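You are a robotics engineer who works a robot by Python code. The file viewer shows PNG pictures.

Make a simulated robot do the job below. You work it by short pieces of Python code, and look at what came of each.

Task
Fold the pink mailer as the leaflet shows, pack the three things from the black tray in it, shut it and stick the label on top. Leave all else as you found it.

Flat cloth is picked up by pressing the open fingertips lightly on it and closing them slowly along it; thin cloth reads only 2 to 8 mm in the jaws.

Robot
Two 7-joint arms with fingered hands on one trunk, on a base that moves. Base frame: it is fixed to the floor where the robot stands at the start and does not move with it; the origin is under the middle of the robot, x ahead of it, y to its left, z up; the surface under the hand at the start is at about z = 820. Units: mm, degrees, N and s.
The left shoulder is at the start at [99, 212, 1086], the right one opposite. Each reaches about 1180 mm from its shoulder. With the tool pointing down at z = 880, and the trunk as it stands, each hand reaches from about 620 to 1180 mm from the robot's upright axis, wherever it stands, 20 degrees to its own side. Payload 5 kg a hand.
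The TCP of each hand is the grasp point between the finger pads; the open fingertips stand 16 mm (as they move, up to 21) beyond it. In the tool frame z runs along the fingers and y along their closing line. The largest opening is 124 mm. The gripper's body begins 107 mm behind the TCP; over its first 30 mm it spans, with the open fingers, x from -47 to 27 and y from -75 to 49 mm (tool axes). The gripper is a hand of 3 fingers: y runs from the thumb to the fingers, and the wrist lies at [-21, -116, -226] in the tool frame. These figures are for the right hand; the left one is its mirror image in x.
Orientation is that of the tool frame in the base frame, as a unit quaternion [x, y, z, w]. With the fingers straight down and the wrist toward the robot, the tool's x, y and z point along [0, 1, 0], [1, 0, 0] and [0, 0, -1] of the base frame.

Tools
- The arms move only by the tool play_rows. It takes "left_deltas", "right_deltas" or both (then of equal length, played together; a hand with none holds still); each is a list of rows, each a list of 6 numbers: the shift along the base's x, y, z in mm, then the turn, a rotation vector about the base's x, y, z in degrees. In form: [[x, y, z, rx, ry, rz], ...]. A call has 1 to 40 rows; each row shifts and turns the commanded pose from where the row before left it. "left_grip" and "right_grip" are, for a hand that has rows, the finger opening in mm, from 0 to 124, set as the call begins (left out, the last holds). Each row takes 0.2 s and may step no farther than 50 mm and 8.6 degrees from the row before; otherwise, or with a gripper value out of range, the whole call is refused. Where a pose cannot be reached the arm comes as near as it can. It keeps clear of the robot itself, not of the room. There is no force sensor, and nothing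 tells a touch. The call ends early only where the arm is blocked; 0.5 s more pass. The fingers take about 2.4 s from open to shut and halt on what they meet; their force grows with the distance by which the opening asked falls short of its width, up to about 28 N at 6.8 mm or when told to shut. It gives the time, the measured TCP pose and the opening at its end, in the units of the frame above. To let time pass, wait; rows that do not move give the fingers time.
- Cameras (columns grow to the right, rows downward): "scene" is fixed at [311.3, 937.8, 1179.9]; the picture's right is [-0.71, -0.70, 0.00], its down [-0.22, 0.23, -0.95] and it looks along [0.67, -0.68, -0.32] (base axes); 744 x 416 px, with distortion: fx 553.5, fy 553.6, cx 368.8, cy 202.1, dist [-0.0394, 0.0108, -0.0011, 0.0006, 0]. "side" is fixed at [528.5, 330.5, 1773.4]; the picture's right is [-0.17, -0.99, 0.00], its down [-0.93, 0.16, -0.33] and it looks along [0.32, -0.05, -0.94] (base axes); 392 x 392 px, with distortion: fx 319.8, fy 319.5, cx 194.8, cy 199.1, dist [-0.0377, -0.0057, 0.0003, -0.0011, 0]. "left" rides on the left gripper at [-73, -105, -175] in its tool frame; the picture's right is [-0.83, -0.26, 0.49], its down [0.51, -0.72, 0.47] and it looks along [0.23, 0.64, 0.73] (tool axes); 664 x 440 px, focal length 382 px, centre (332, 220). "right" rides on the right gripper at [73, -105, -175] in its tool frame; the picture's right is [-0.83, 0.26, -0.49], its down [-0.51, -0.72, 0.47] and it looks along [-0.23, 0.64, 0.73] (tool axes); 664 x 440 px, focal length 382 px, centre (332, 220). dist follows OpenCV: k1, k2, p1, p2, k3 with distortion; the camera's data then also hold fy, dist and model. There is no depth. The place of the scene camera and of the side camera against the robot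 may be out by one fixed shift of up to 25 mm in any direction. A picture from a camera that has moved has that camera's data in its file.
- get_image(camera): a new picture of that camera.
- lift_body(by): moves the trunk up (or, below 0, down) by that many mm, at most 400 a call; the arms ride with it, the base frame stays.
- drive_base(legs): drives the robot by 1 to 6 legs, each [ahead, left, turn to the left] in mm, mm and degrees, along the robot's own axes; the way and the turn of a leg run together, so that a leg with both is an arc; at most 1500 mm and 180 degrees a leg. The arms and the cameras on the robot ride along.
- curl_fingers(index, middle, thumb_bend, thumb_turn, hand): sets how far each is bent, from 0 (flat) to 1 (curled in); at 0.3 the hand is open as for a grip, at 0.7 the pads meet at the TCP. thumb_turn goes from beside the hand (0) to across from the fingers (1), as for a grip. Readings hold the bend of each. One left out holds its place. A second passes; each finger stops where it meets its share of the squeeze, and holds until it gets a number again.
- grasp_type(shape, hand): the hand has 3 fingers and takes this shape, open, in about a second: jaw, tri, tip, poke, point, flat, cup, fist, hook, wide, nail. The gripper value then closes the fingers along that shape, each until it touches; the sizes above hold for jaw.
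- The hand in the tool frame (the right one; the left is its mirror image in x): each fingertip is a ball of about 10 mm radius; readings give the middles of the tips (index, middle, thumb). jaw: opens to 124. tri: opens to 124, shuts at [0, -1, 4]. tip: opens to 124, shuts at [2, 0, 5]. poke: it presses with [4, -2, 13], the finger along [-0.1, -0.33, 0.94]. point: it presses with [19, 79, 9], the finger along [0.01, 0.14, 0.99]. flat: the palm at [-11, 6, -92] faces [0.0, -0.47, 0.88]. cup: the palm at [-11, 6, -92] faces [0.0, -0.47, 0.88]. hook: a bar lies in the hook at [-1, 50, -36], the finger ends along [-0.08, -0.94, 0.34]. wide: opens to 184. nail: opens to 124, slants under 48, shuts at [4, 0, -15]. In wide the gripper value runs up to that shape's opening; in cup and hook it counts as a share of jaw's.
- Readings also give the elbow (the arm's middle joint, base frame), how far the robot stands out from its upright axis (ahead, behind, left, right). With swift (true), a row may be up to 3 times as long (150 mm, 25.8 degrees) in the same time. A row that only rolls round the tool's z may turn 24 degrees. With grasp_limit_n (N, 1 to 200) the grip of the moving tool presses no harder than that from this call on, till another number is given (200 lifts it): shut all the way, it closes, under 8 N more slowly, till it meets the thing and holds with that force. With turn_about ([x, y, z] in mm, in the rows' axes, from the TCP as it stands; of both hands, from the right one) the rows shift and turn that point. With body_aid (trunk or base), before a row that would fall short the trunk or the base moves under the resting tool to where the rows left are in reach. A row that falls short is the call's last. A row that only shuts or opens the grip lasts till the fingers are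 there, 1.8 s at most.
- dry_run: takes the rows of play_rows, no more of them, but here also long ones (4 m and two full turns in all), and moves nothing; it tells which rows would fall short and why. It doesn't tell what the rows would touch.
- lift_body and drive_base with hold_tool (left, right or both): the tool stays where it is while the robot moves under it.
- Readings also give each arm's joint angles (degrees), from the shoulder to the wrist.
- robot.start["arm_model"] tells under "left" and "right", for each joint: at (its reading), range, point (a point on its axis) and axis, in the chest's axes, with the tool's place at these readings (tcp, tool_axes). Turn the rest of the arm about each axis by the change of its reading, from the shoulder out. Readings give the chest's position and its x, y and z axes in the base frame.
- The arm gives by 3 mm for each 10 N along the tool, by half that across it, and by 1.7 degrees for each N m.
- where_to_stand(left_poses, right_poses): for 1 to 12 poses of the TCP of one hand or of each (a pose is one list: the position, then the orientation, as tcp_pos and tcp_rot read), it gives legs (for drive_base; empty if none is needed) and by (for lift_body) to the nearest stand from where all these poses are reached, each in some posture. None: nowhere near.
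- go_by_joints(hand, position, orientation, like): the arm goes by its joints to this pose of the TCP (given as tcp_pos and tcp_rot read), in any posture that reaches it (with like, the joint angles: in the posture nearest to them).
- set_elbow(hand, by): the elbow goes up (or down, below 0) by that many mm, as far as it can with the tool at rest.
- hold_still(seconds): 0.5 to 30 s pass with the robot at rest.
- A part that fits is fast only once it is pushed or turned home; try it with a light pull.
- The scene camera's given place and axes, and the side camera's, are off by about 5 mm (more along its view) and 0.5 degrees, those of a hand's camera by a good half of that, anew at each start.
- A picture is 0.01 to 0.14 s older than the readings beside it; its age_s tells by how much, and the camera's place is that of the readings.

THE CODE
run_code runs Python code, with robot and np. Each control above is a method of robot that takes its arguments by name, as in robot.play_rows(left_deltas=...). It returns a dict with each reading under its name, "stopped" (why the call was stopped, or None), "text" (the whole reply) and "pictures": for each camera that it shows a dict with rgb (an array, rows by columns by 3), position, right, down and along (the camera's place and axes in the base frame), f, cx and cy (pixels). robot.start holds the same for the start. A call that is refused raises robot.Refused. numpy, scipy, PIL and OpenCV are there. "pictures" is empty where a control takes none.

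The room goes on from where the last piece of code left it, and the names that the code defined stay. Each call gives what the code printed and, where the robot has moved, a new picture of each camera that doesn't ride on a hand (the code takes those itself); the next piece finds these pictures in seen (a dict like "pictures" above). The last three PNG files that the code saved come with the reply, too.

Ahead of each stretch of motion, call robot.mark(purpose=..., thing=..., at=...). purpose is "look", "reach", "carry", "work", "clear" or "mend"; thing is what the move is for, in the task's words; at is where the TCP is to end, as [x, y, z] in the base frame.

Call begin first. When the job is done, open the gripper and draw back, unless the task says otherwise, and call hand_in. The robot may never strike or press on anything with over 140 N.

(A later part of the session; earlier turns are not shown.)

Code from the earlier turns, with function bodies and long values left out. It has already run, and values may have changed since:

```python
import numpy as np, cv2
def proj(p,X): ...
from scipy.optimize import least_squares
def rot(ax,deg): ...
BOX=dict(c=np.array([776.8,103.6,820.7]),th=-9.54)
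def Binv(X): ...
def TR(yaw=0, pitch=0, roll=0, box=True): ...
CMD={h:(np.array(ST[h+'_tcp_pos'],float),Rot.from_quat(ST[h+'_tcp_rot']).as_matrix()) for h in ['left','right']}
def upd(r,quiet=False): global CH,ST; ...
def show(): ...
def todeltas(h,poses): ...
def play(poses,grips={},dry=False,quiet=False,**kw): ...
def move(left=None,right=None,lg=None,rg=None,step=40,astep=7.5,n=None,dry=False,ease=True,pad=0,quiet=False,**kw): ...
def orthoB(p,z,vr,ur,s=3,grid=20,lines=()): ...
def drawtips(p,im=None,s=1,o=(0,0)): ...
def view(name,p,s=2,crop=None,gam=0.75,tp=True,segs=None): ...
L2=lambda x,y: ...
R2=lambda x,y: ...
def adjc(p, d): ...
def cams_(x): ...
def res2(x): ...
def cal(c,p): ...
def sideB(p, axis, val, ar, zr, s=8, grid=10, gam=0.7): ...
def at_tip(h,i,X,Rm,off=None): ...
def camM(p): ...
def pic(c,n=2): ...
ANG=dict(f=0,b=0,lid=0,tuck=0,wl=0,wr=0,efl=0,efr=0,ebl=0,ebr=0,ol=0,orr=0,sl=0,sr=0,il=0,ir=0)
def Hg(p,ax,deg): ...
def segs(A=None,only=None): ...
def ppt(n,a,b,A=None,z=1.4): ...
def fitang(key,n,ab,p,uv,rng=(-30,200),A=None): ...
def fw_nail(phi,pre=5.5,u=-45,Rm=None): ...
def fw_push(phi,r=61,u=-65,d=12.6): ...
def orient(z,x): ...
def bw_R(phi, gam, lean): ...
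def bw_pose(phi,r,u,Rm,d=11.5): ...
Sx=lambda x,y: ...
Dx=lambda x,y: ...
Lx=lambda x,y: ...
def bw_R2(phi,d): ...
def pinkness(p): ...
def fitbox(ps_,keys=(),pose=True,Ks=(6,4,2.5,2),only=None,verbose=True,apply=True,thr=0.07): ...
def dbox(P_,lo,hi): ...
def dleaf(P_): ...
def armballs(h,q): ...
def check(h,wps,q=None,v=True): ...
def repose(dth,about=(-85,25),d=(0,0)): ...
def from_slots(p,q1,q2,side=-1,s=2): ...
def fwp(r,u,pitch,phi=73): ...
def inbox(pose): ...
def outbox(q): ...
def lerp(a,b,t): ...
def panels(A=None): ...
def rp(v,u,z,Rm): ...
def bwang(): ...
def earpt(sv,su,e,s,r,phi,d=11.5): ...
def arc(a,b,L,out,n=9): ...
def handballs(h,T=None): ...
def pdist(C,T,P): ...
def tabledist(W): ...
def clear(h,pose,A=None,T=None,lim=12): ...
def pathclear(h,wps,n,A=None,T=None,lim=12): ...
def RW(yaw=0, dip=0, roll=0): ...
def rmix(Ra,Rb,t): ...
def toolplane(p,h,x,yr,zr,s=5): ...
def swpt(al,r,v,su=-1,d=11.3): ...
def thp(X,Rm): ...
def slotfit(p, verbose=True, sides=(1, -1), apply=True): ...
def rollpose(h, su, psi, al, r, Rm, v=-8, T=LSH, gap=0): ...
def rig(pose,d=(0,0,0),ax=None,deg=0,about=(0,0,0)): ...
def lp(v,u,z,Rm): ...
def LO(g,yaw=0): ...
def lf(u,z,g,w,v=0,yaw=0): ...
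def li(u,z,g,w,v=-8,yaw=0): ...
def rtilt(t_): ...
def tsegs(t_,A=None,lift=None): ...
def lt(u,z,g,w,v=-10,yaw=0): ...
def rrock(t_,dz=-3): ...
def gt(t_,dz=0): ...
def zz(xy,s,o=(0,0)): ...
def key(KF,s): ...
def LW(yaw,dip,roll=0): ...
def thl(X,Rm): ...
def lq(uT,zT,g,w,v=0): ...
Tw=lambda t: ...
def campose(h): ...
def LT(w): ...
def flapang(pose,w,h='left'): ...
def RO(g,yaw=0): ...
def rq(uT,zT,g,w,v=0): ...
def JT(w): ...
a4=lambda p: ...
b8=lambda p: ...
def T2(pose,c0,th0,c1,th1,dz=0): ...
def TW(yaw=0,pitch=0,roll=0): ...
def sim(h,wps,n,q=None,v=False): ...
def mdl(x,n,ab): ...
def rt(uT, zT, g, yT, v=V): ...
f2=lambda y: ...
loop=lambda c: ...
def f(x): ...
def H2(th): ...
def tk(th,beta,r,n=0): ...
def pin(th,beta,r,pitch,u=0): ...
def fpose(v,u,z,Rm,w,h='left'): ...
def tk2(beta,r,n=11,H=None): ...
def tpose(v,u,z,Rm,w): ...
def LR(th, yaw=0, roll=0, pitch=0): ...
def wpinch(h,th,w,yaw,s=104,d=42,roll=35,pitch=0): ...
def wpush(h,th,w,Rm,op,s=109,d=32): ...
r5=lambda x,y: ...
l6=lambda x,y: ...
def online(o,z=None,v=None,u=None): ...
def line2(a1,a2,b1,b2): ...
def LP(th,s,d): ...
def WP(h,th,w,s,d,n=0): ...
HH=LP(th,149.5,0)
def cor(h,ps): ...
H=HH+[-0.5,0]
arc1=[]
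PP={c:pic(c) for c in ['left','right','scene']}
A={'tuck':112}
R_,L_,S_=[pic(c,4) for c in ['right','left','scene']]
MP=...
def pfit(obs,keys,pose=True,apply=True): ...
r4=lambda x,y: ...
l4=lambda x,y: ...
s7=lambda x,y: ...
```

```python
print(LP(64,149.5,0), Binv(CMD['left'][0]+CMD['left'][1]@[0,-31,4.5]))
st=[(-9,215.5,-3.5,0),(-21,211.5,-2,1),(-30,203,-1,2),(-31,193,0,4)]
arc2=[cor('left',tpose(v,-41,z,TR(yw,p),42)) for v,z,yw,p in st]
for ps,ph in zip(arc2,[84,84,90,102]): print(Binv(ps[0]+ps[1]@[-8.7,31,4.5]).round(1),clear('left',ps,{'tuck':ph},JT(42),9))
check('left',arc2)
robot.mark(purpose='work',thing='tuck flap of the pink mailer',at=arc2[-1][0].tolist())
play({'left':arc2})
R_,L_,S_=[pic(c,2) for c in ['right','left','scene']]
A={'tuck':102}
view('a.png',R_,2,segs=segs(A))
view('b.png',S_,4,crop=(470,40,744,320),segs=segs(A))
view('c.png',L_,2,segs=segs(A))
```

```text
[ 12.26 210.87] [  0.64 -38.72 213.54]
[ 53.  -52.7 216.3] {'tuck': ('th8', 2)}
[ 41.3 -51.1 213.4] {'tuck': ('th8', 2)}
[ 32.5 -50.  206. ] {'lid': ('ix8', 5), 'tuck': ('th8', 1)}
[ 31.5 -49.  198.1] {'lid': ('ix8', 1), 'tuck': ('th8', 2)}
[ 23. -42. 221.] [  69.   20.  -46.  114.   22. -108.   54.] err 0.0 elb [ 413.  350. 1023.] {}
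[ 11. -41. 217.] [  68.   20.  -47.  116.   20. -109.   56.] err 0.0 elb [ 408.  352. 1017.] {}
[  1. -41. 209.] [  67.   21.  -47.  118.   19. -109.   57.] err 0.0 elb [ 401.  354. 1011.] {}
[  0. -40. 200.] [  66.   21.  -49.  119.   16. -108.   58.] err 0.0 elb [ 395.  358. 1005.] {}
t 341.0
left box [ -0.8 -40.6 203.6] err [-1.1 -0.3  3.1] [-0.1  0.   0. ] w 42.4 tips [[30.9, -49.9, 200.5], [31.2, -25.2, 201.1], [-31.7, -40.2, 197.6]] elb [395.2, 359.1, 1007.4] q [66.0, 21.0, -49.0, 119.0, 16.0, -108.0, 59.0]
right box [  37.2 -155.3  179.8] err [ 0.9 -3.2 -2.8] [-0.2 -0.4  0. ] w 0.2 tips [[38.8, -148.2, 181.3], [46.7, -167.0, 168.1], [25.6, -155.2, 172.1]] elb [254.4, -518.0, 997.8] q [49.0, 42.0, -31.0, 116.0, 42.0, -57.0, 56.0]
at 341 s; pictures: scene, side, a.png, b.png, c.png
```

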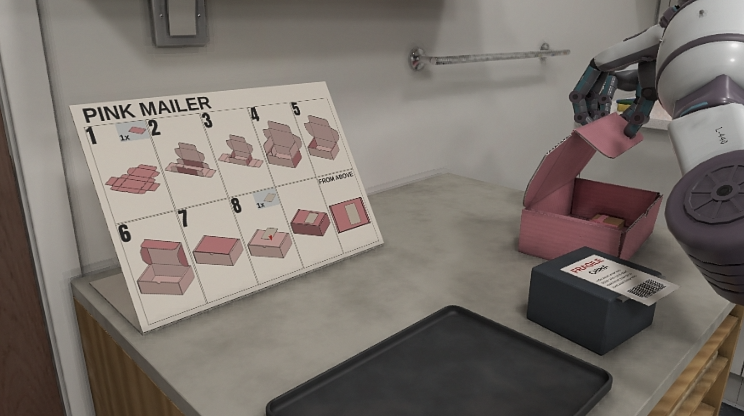

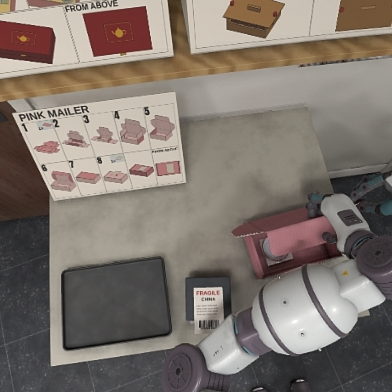

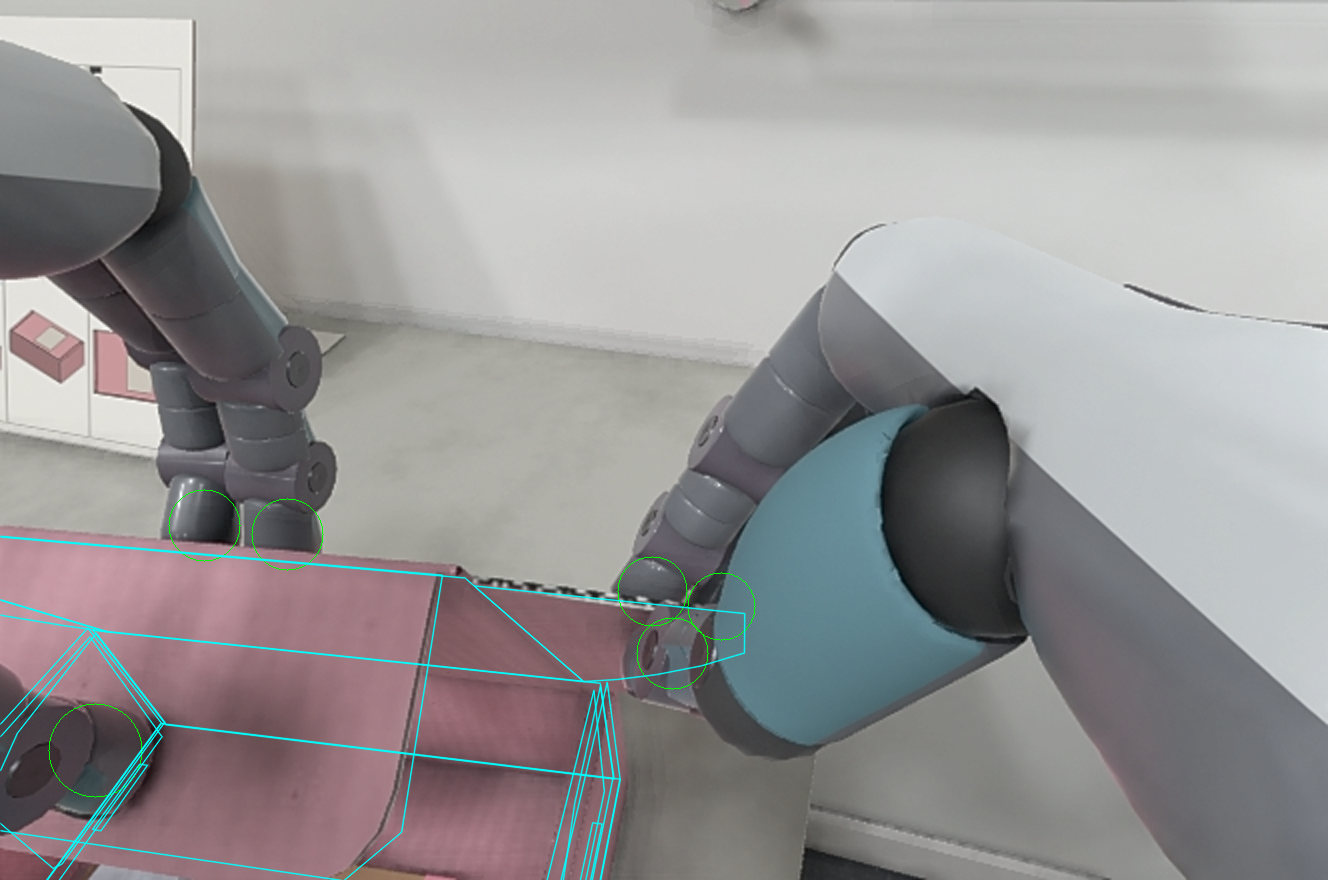

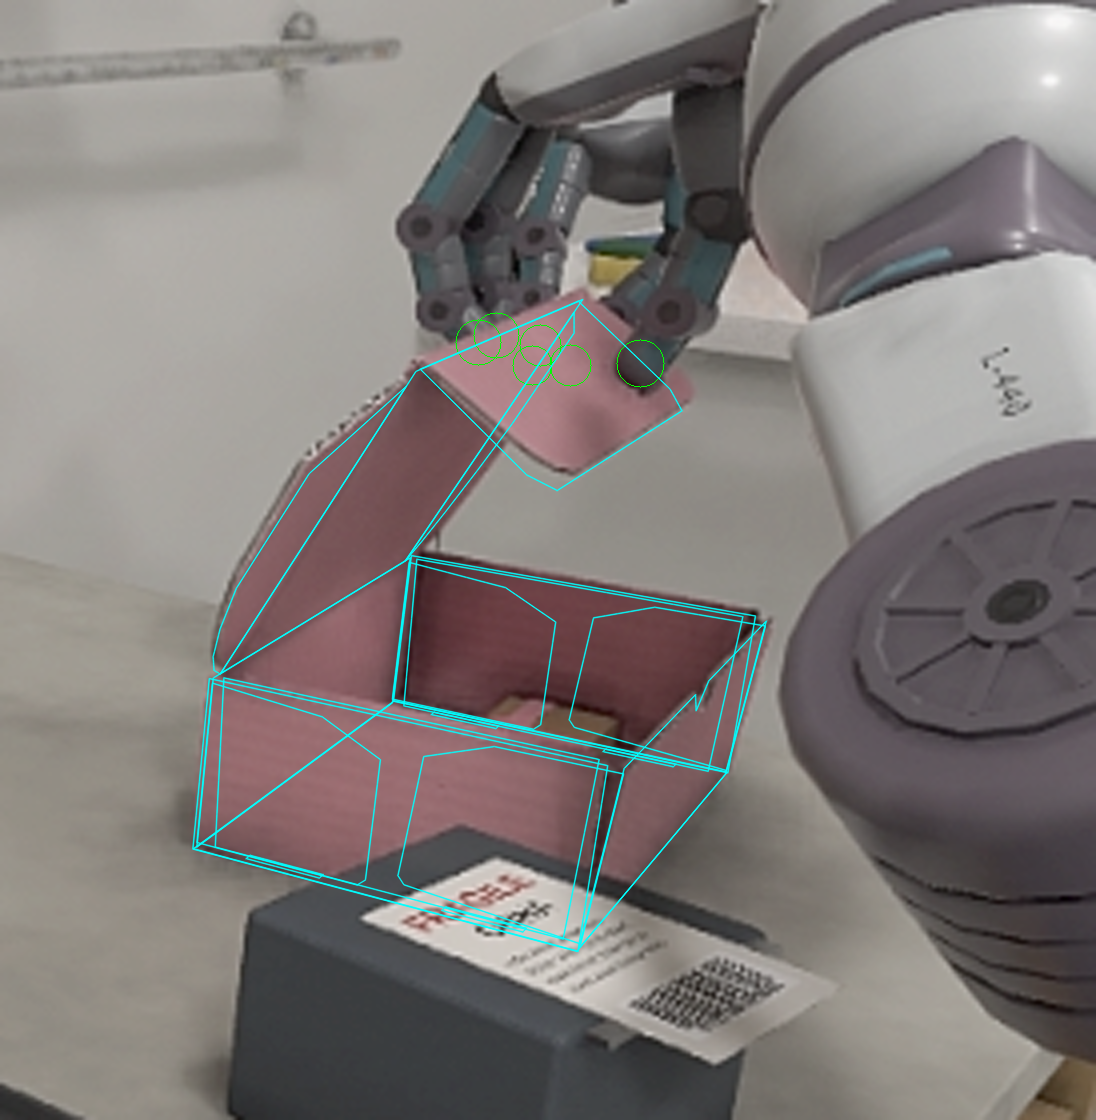

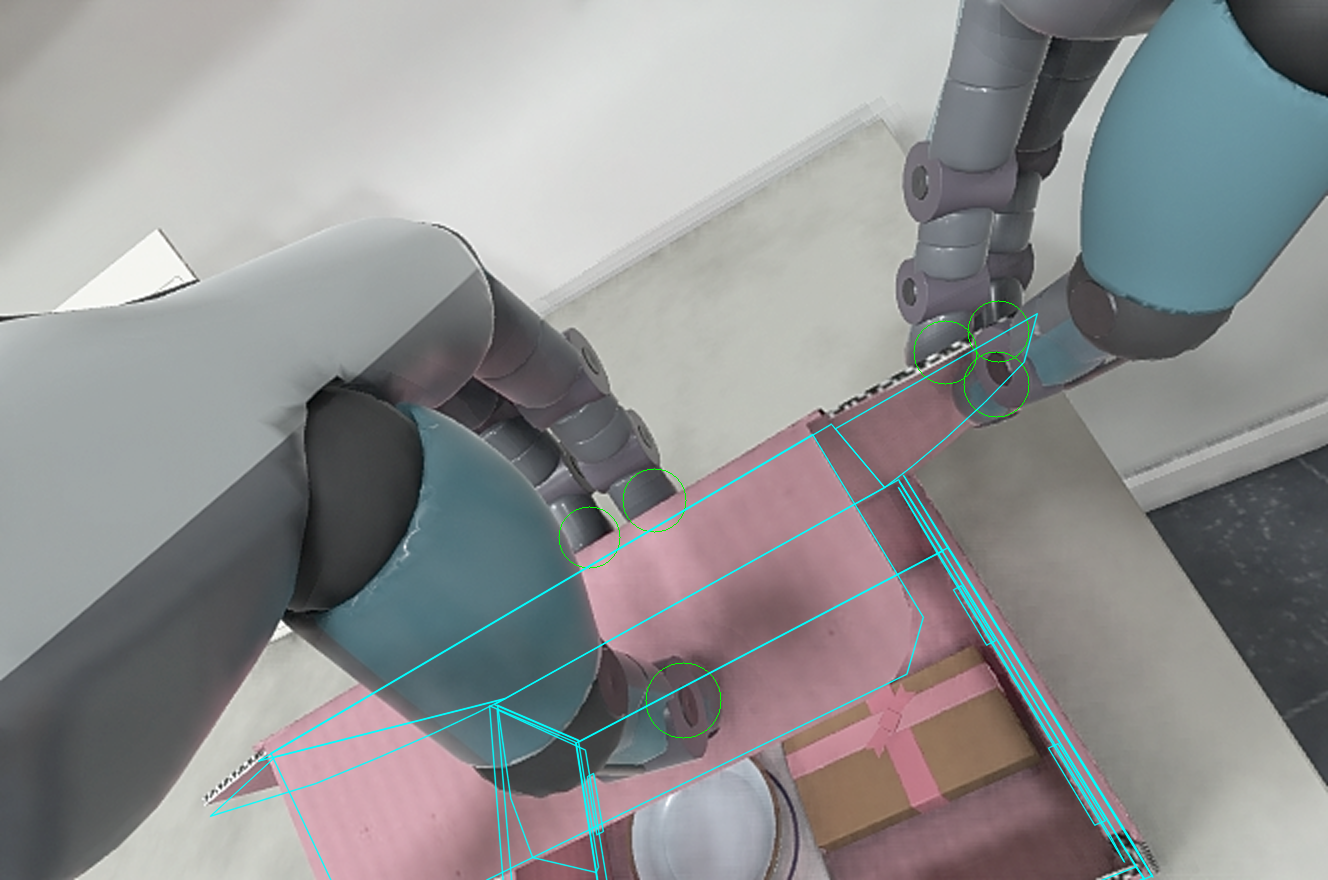

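```python
arc3=[]
for pit,s_,w in [(9,131,37),(15,129,30),(21,127,23),(27,125,17),(32,123,14)]:
    F=LP(64.5,s_,-12.5); arc3.append(cor('left',fpose(F[0],-49,F[1],TR(0,pit),w))); print(Binv(arc3[-1][0]).round(1))
check('left',arc3[::2])
robot.mark(purpose='work',thing='tuck flap of the pink mailer',at=arc3[-1][0].tolist())
play({'left':arc3+[arc3[-1]]},{'left':12})
R_,L_,S_=[pic(c,2) for c in ['right','left','scene']]
A={'tuck':162}
view('a.png',R_,2,segs=segs(A))
view('b.png',S_,4,crop=(470,40,744,320),segs=segs(A))
view('c.png',L_,2,segs=segs(A))
```

```text
[  4.5 -39.6 201. ]
[  8.9 -39.6 197.1]
[ 13.4 -39.6 193.9]
[ 17.4 -39.6 191.2]
[ 20.  -39.6 188.6]
[  4. -40. 201.] [  66.   22.  -51.  120.   11. -106.   60.] err 0.0 elb [ 391.  368. 1004.] {}
[ 13. -40. 194.] [ 64.  25. -56. 123.  -1. -99.  63.] err 0.0 elb [373. 388. 996.] {}
[ 20. -40. 189.] [ 62.  27. -61. 124. -14. -93.  67.] err 0.0 elb [357. 403. 988.] {}
t 342.8
left box [ 18.8 -41.  187.1] err [-1.2 -1.5 -1.5] [-0.2 -0.1 -0. ] w 35.3 tips [[44.6, -50.1, 198.0], [44.7, -26.1, 197.5], [-0.1, -40.8, 171.3]] elb [356.4, 401.4, 989.3] q [62.0, 27.0, -62.0, 124.0, -14.0, -93.0, 67.0]
right box [  36.8 -154.9  181.4] err [ 0.4 -2.7 -1.2] [ 0.3 -0.2 -0.1] w 0.2 tips [[40.2, -146.6, 183.0], [43.6, -166.3, 169.0], [26.2, -152.5, 174.8]] elb [256.1, -518.6, 998.5] q [49.0, 42.0, -31.0, 116.0, 42.0, -57.0, 56.0]
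at 343 s; pictures: scene, side, a.png, b.png, c.png
```

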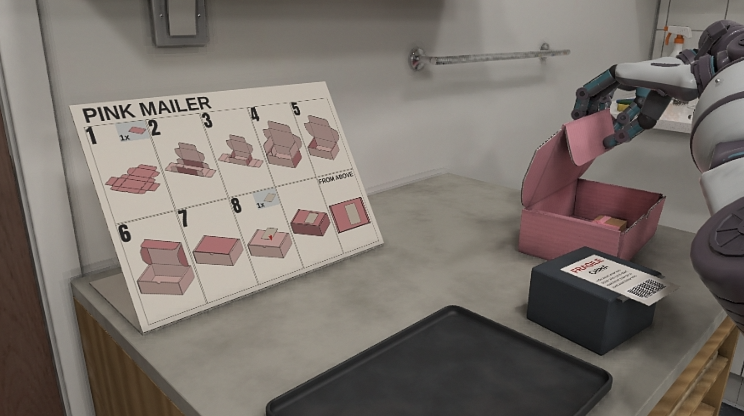

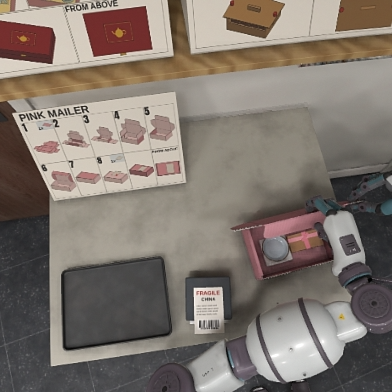

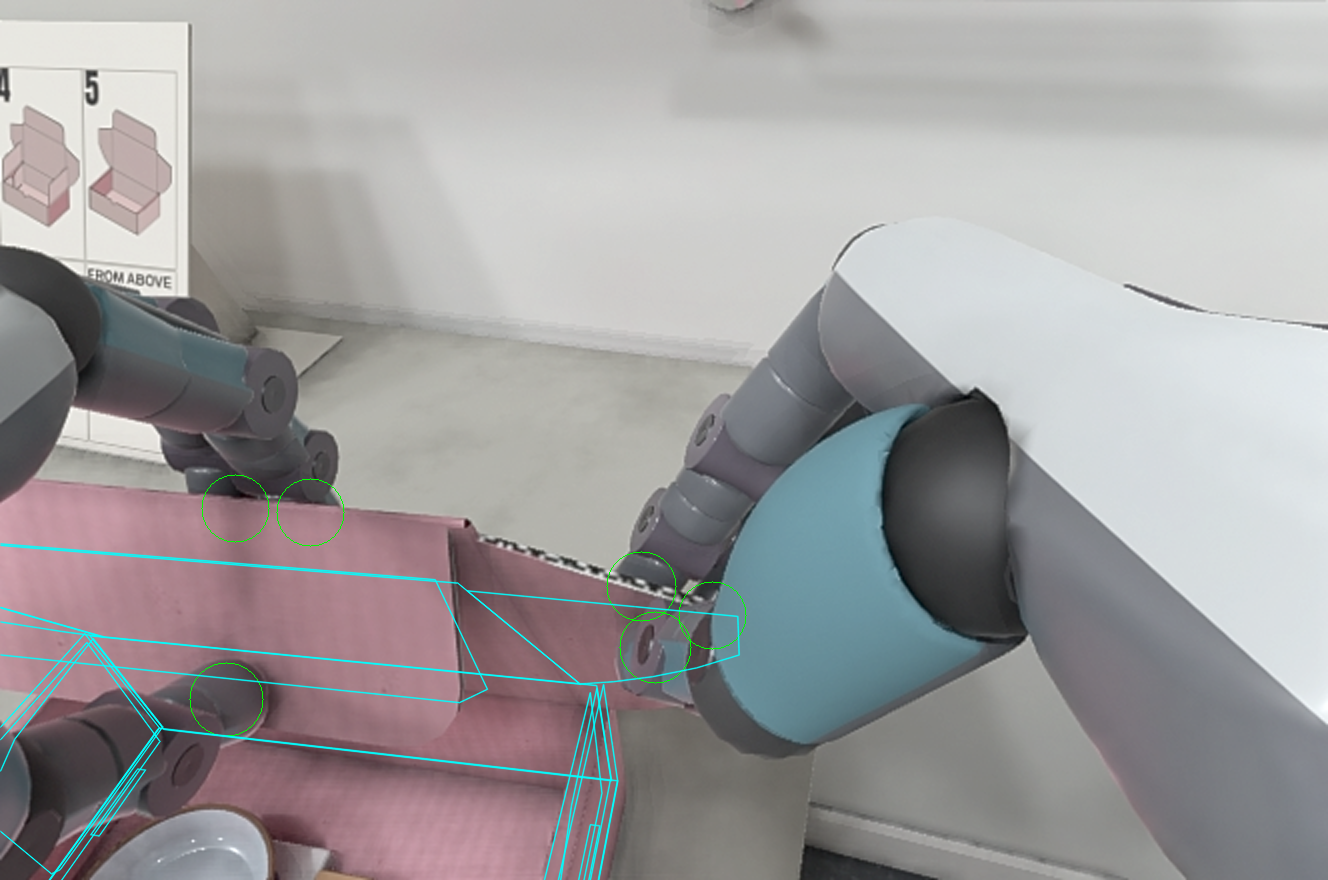

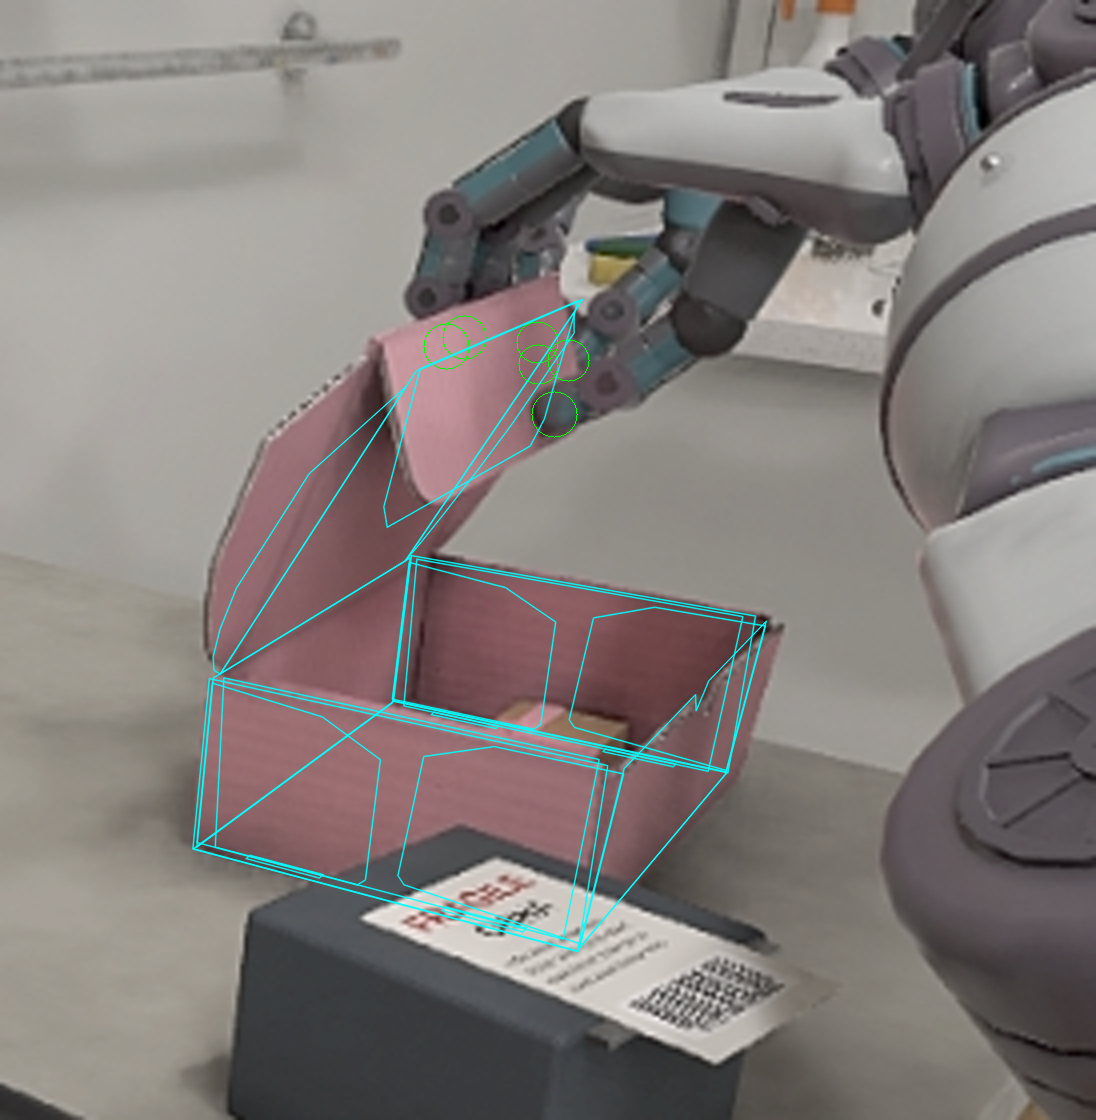

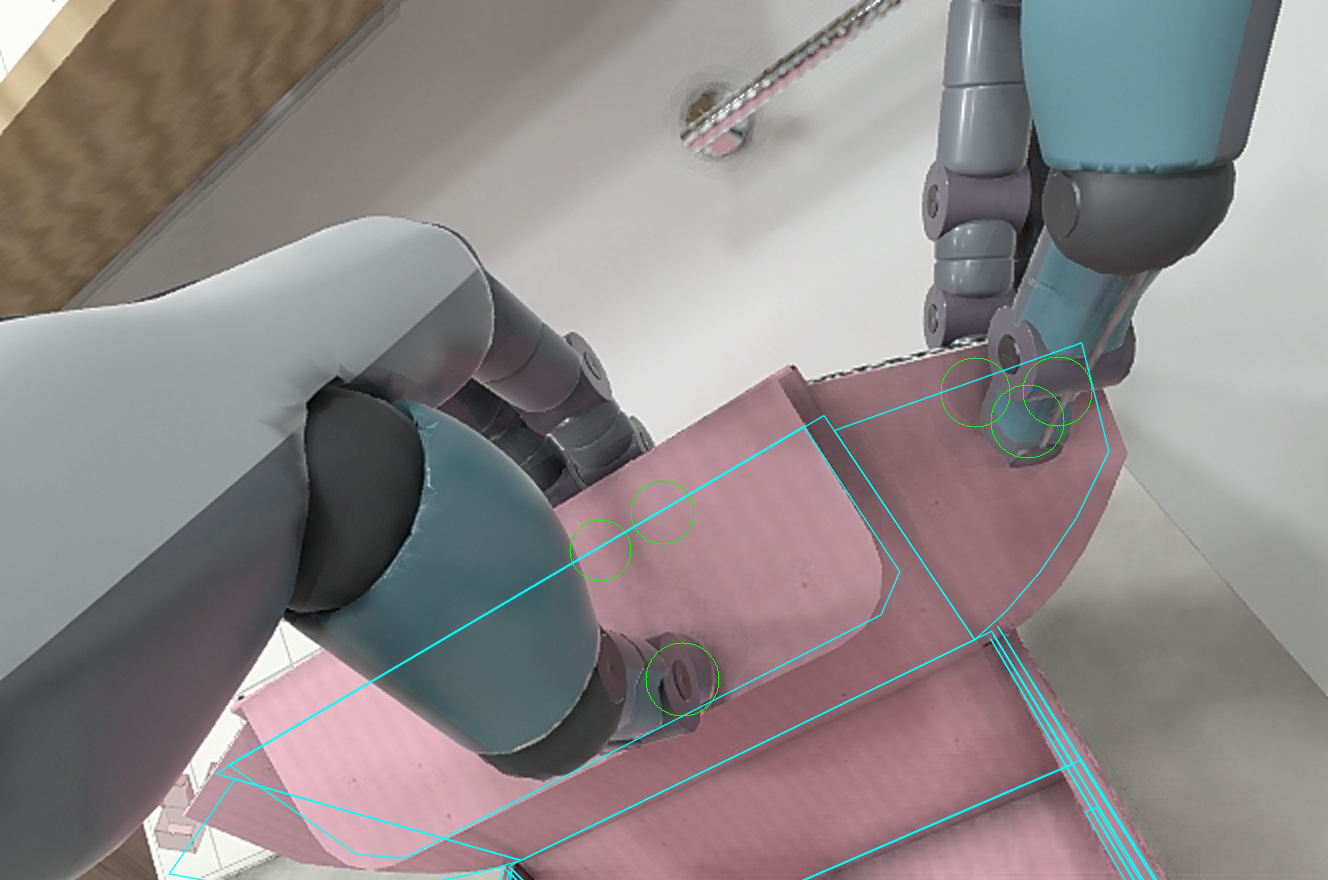

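```python
upd(robot.hold_still(seconds=1.0))
R_,L_,S_=[pic(c,2) for c in ['right','left','scene']]
view('a.png',R_,3,crop=(0,220,400,440),tp=True)
view('b.png',S_,7,crop=(505,105,680,275),tp=True,gam=0.7)
view('c.png',L_,2)
```

```text
t 343.9
left box [ 19.  -41.2 188. ] err [-1.  -1.7 -0.6] [-0.1 -0.1  0.2] w 30.4 tips [[41.4, -50.4, 197.2], [42.2, -26.6, 198.1], [4.4, -43.1, 176.8]] elb [355.1, 404.3, 991.1] q [62.0, 27.0, -62.0, 124.0, -14.0, -92.0, 67.0]
right box [  36.7 -154.7  181.3] err [ 0.3 -2.5 -1.3] [ 0.2 -0.   0. ] w 0.2 tips [[40.1, -146.4, 182.8], [45.5, -166.5, 169.0], [26.1, -152.3, 174.8]] elb [253.3, -517.5, 999.3] q [49.0, 42.0, -31.0, 116.0, 43.0, -57.0, 56.0]
at 345 s; pictures: scene, side, a.png, b.png, c.png
```

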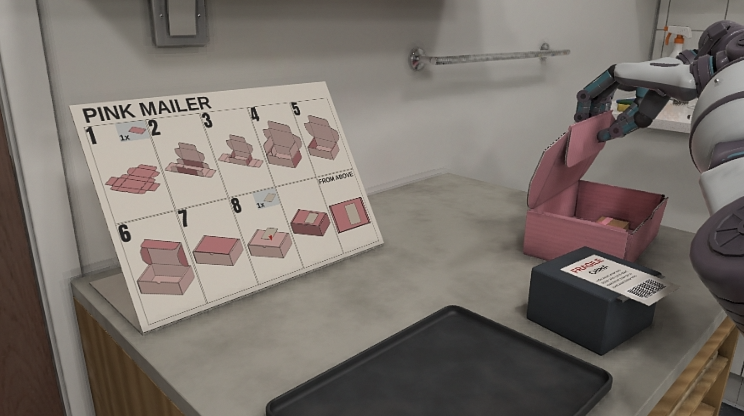

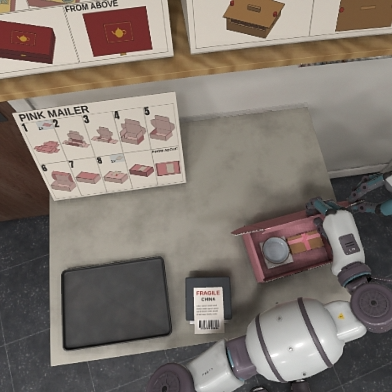

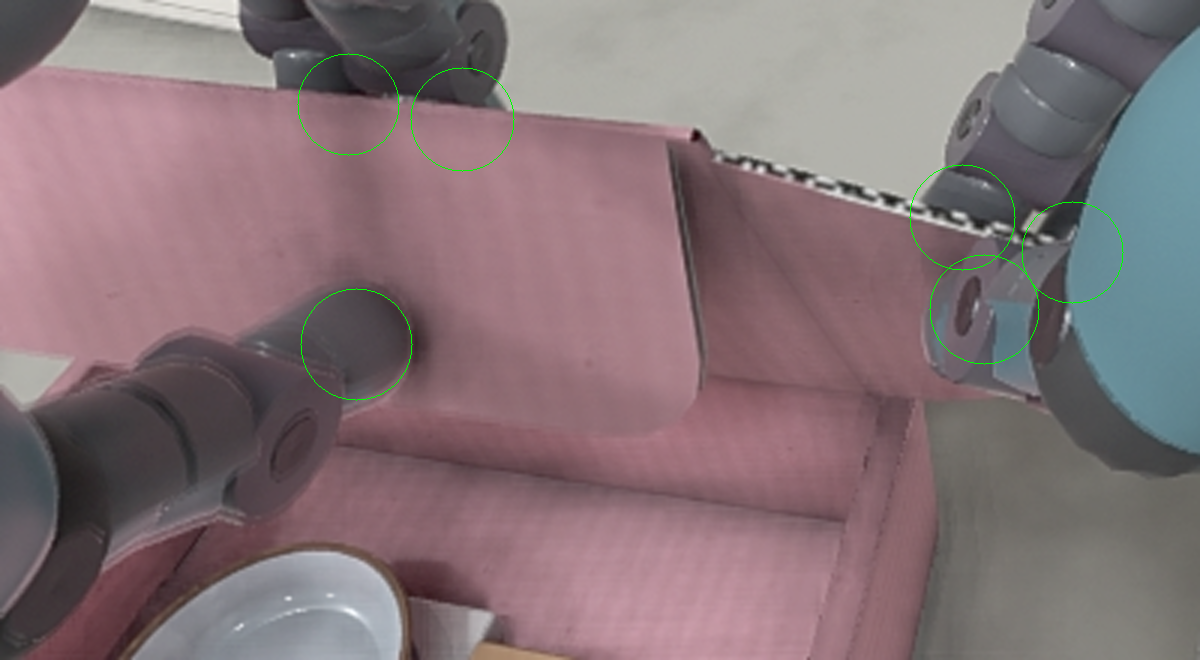

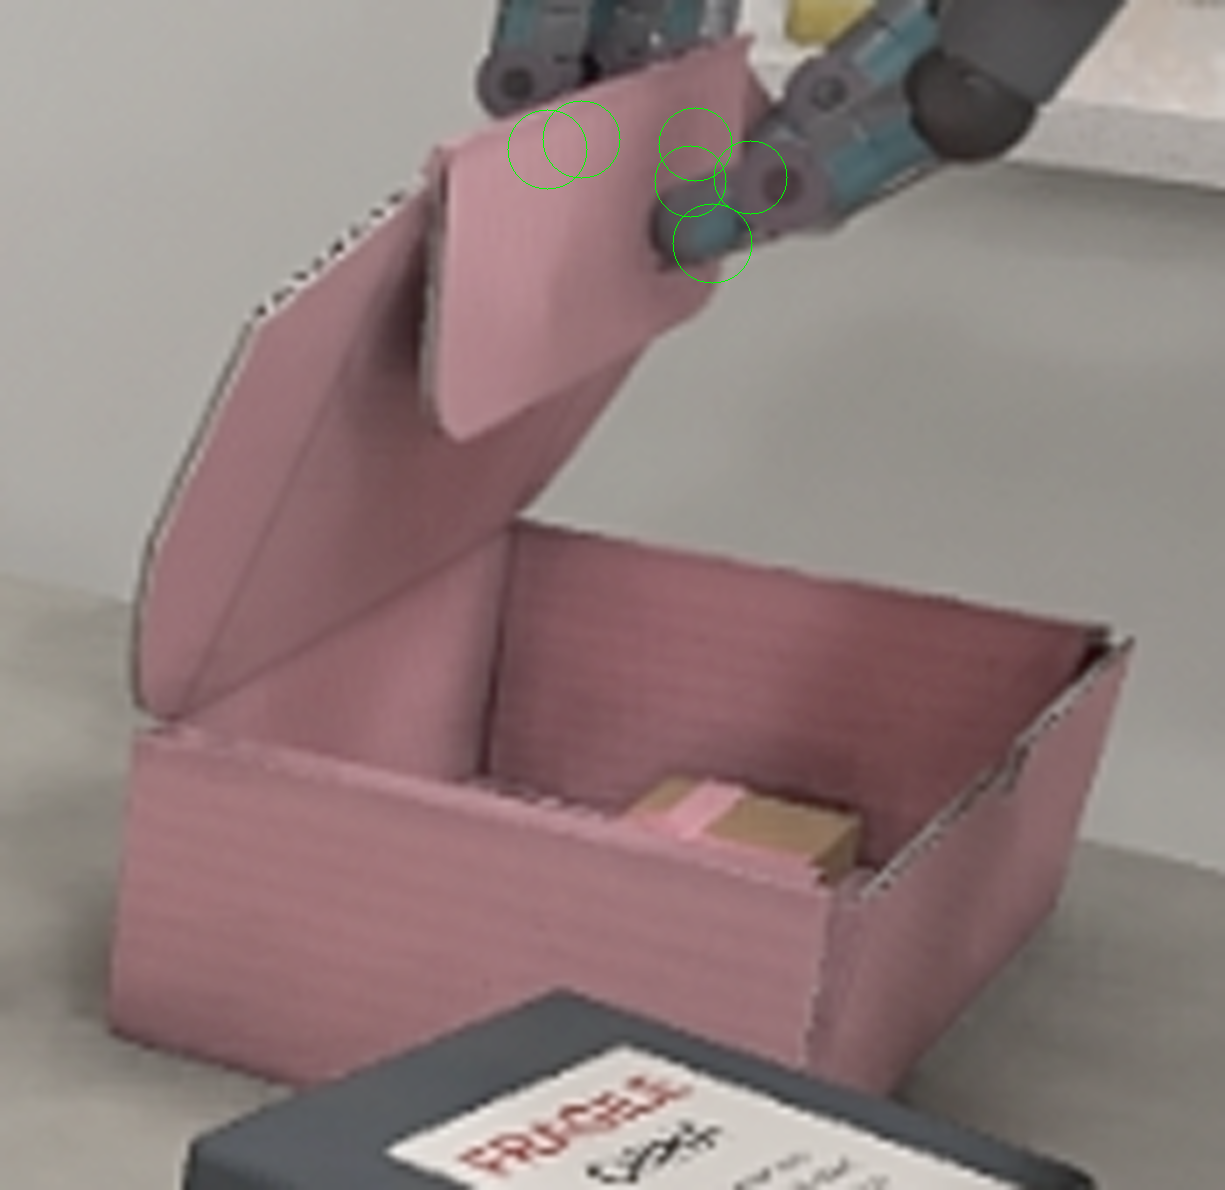

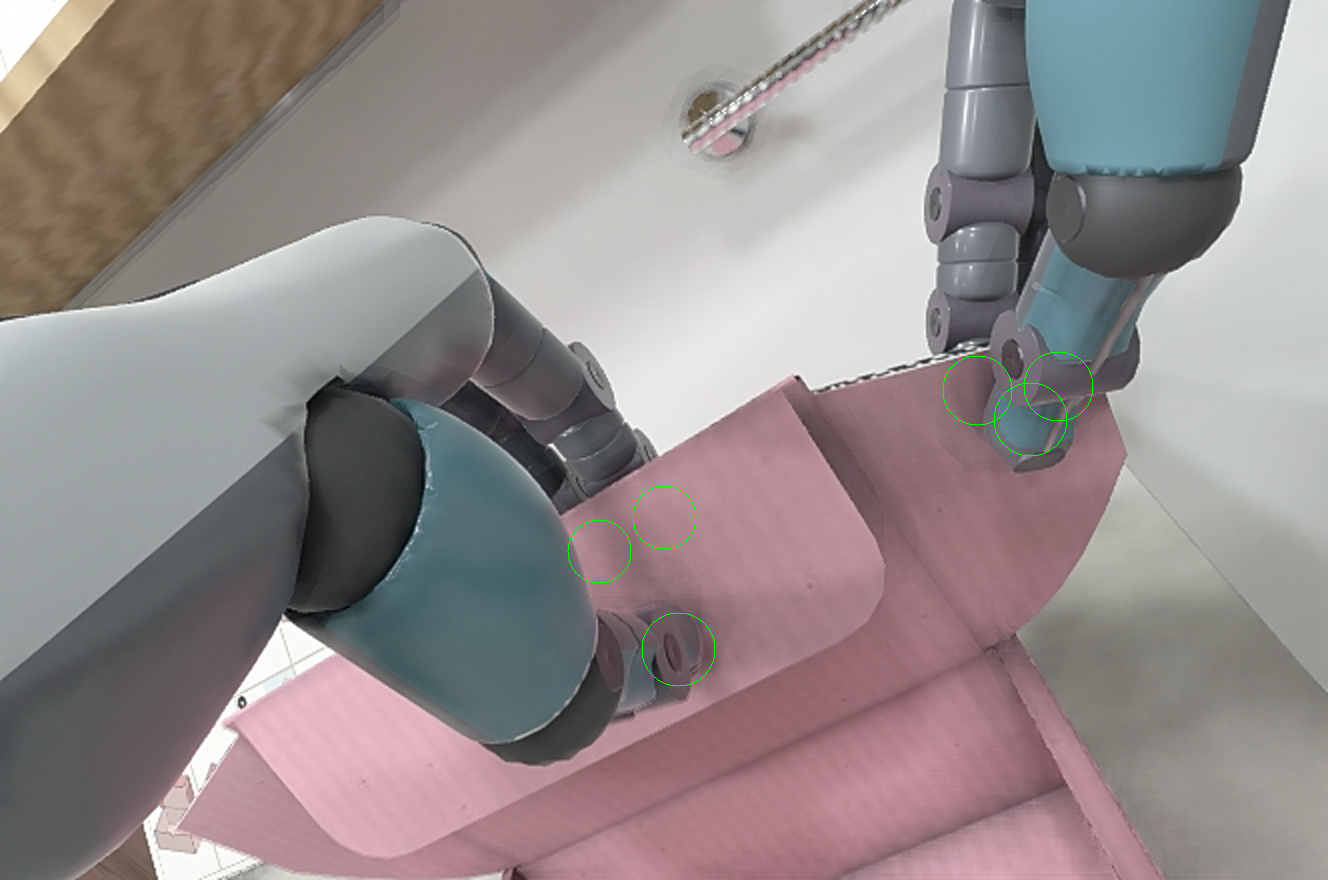

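```python
R0_,L0_,S0_=R_,L_,S_
r3=lambda x,y:(R0_,zz((x,y),3,(0,220))); l2=lambda x,y:(L0_,zz((x,y),2)); s7=lambda x,y:(S0_,zz((x,y),7,(505,105)))
ANG.update(lid=20,tuck=152,wr=5)
pfit([('lR',r3(696,135)),('lR',l2(797,377)),('lL',s7(437,150)),('lL',l2(226,722)),('lR',s7(750,38)),('hR',r3(876,395)),('hR',s7(512,522)),('hR',l2(985,652)),('hL',s7(182,716)),('hL',l2(520,874)),('LBb',s7(108,1030)),('LBt',s7(135,733)),('LFt',s7(830,890)),
 ('RBb',r3(938,530)),('wL',l2(177,830)),('wL',s7(258,318)),('tL',s7(465,440)),('tL',l2(392,857)),('tR',r3(640,434)),('fL',s7(862,898)),('fR',s7(1133,640)),('RFt',s7(1108,630))],['lid','tuck','wl','f'])
print(BOX)
R_,L_,S_=[pic(c,2) for c in ['right','left','scene']]
view('a.png',R_,2,segs=segs())
view('b.png',S_,4,crop=(470,40,744,320),segs=segs())
view('c.png',L_,2,segs=segs())
```

```text
d [-5.4 -2.  -1.2] {'lid': 19.1, 'tuck': 151.1, 'wl': -0.4, 'f': 85.2} [('lR', [2.3, 1.1]), ('lR', [4.3, -0.2]), ('lL', [-1.5, 1.0]), ('lL', [-0.4, 1.6]), ('lR', [-0.9, 0.0]), ('hR', [-3.3, 0.6]), ('hR', [-2.9, 2.8]), ('hR', [0.8, 1.4]), ('hL', [-2.5, 1.8]), ('hL', [2.1, -2.0]), ('LBb', [0.8, 1.4]), ('LBt', [1.3, 0.8]), ('LFt', [-0.2, 0.5]), ('RBb', [-1.5, 2.6]), ('wL', [0.8, 1.0]), ('wL', [-2.7, 3.3]), ('tL', [4.4, -1.1]), ('tL', [2.4, -0.1]), ('tR', [-0.9, -2.8]), ('fL', [0.7, -0.8]), ('fR', [-0.3, -0.4]), ('RFt', [0.3, -0.7])]
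{'c': array([661.93,  39.7 , 820.  ]), 'th': np.float64(4.749255444713707)}
at 345 s; pictures: a.png, b.png, c.png
```

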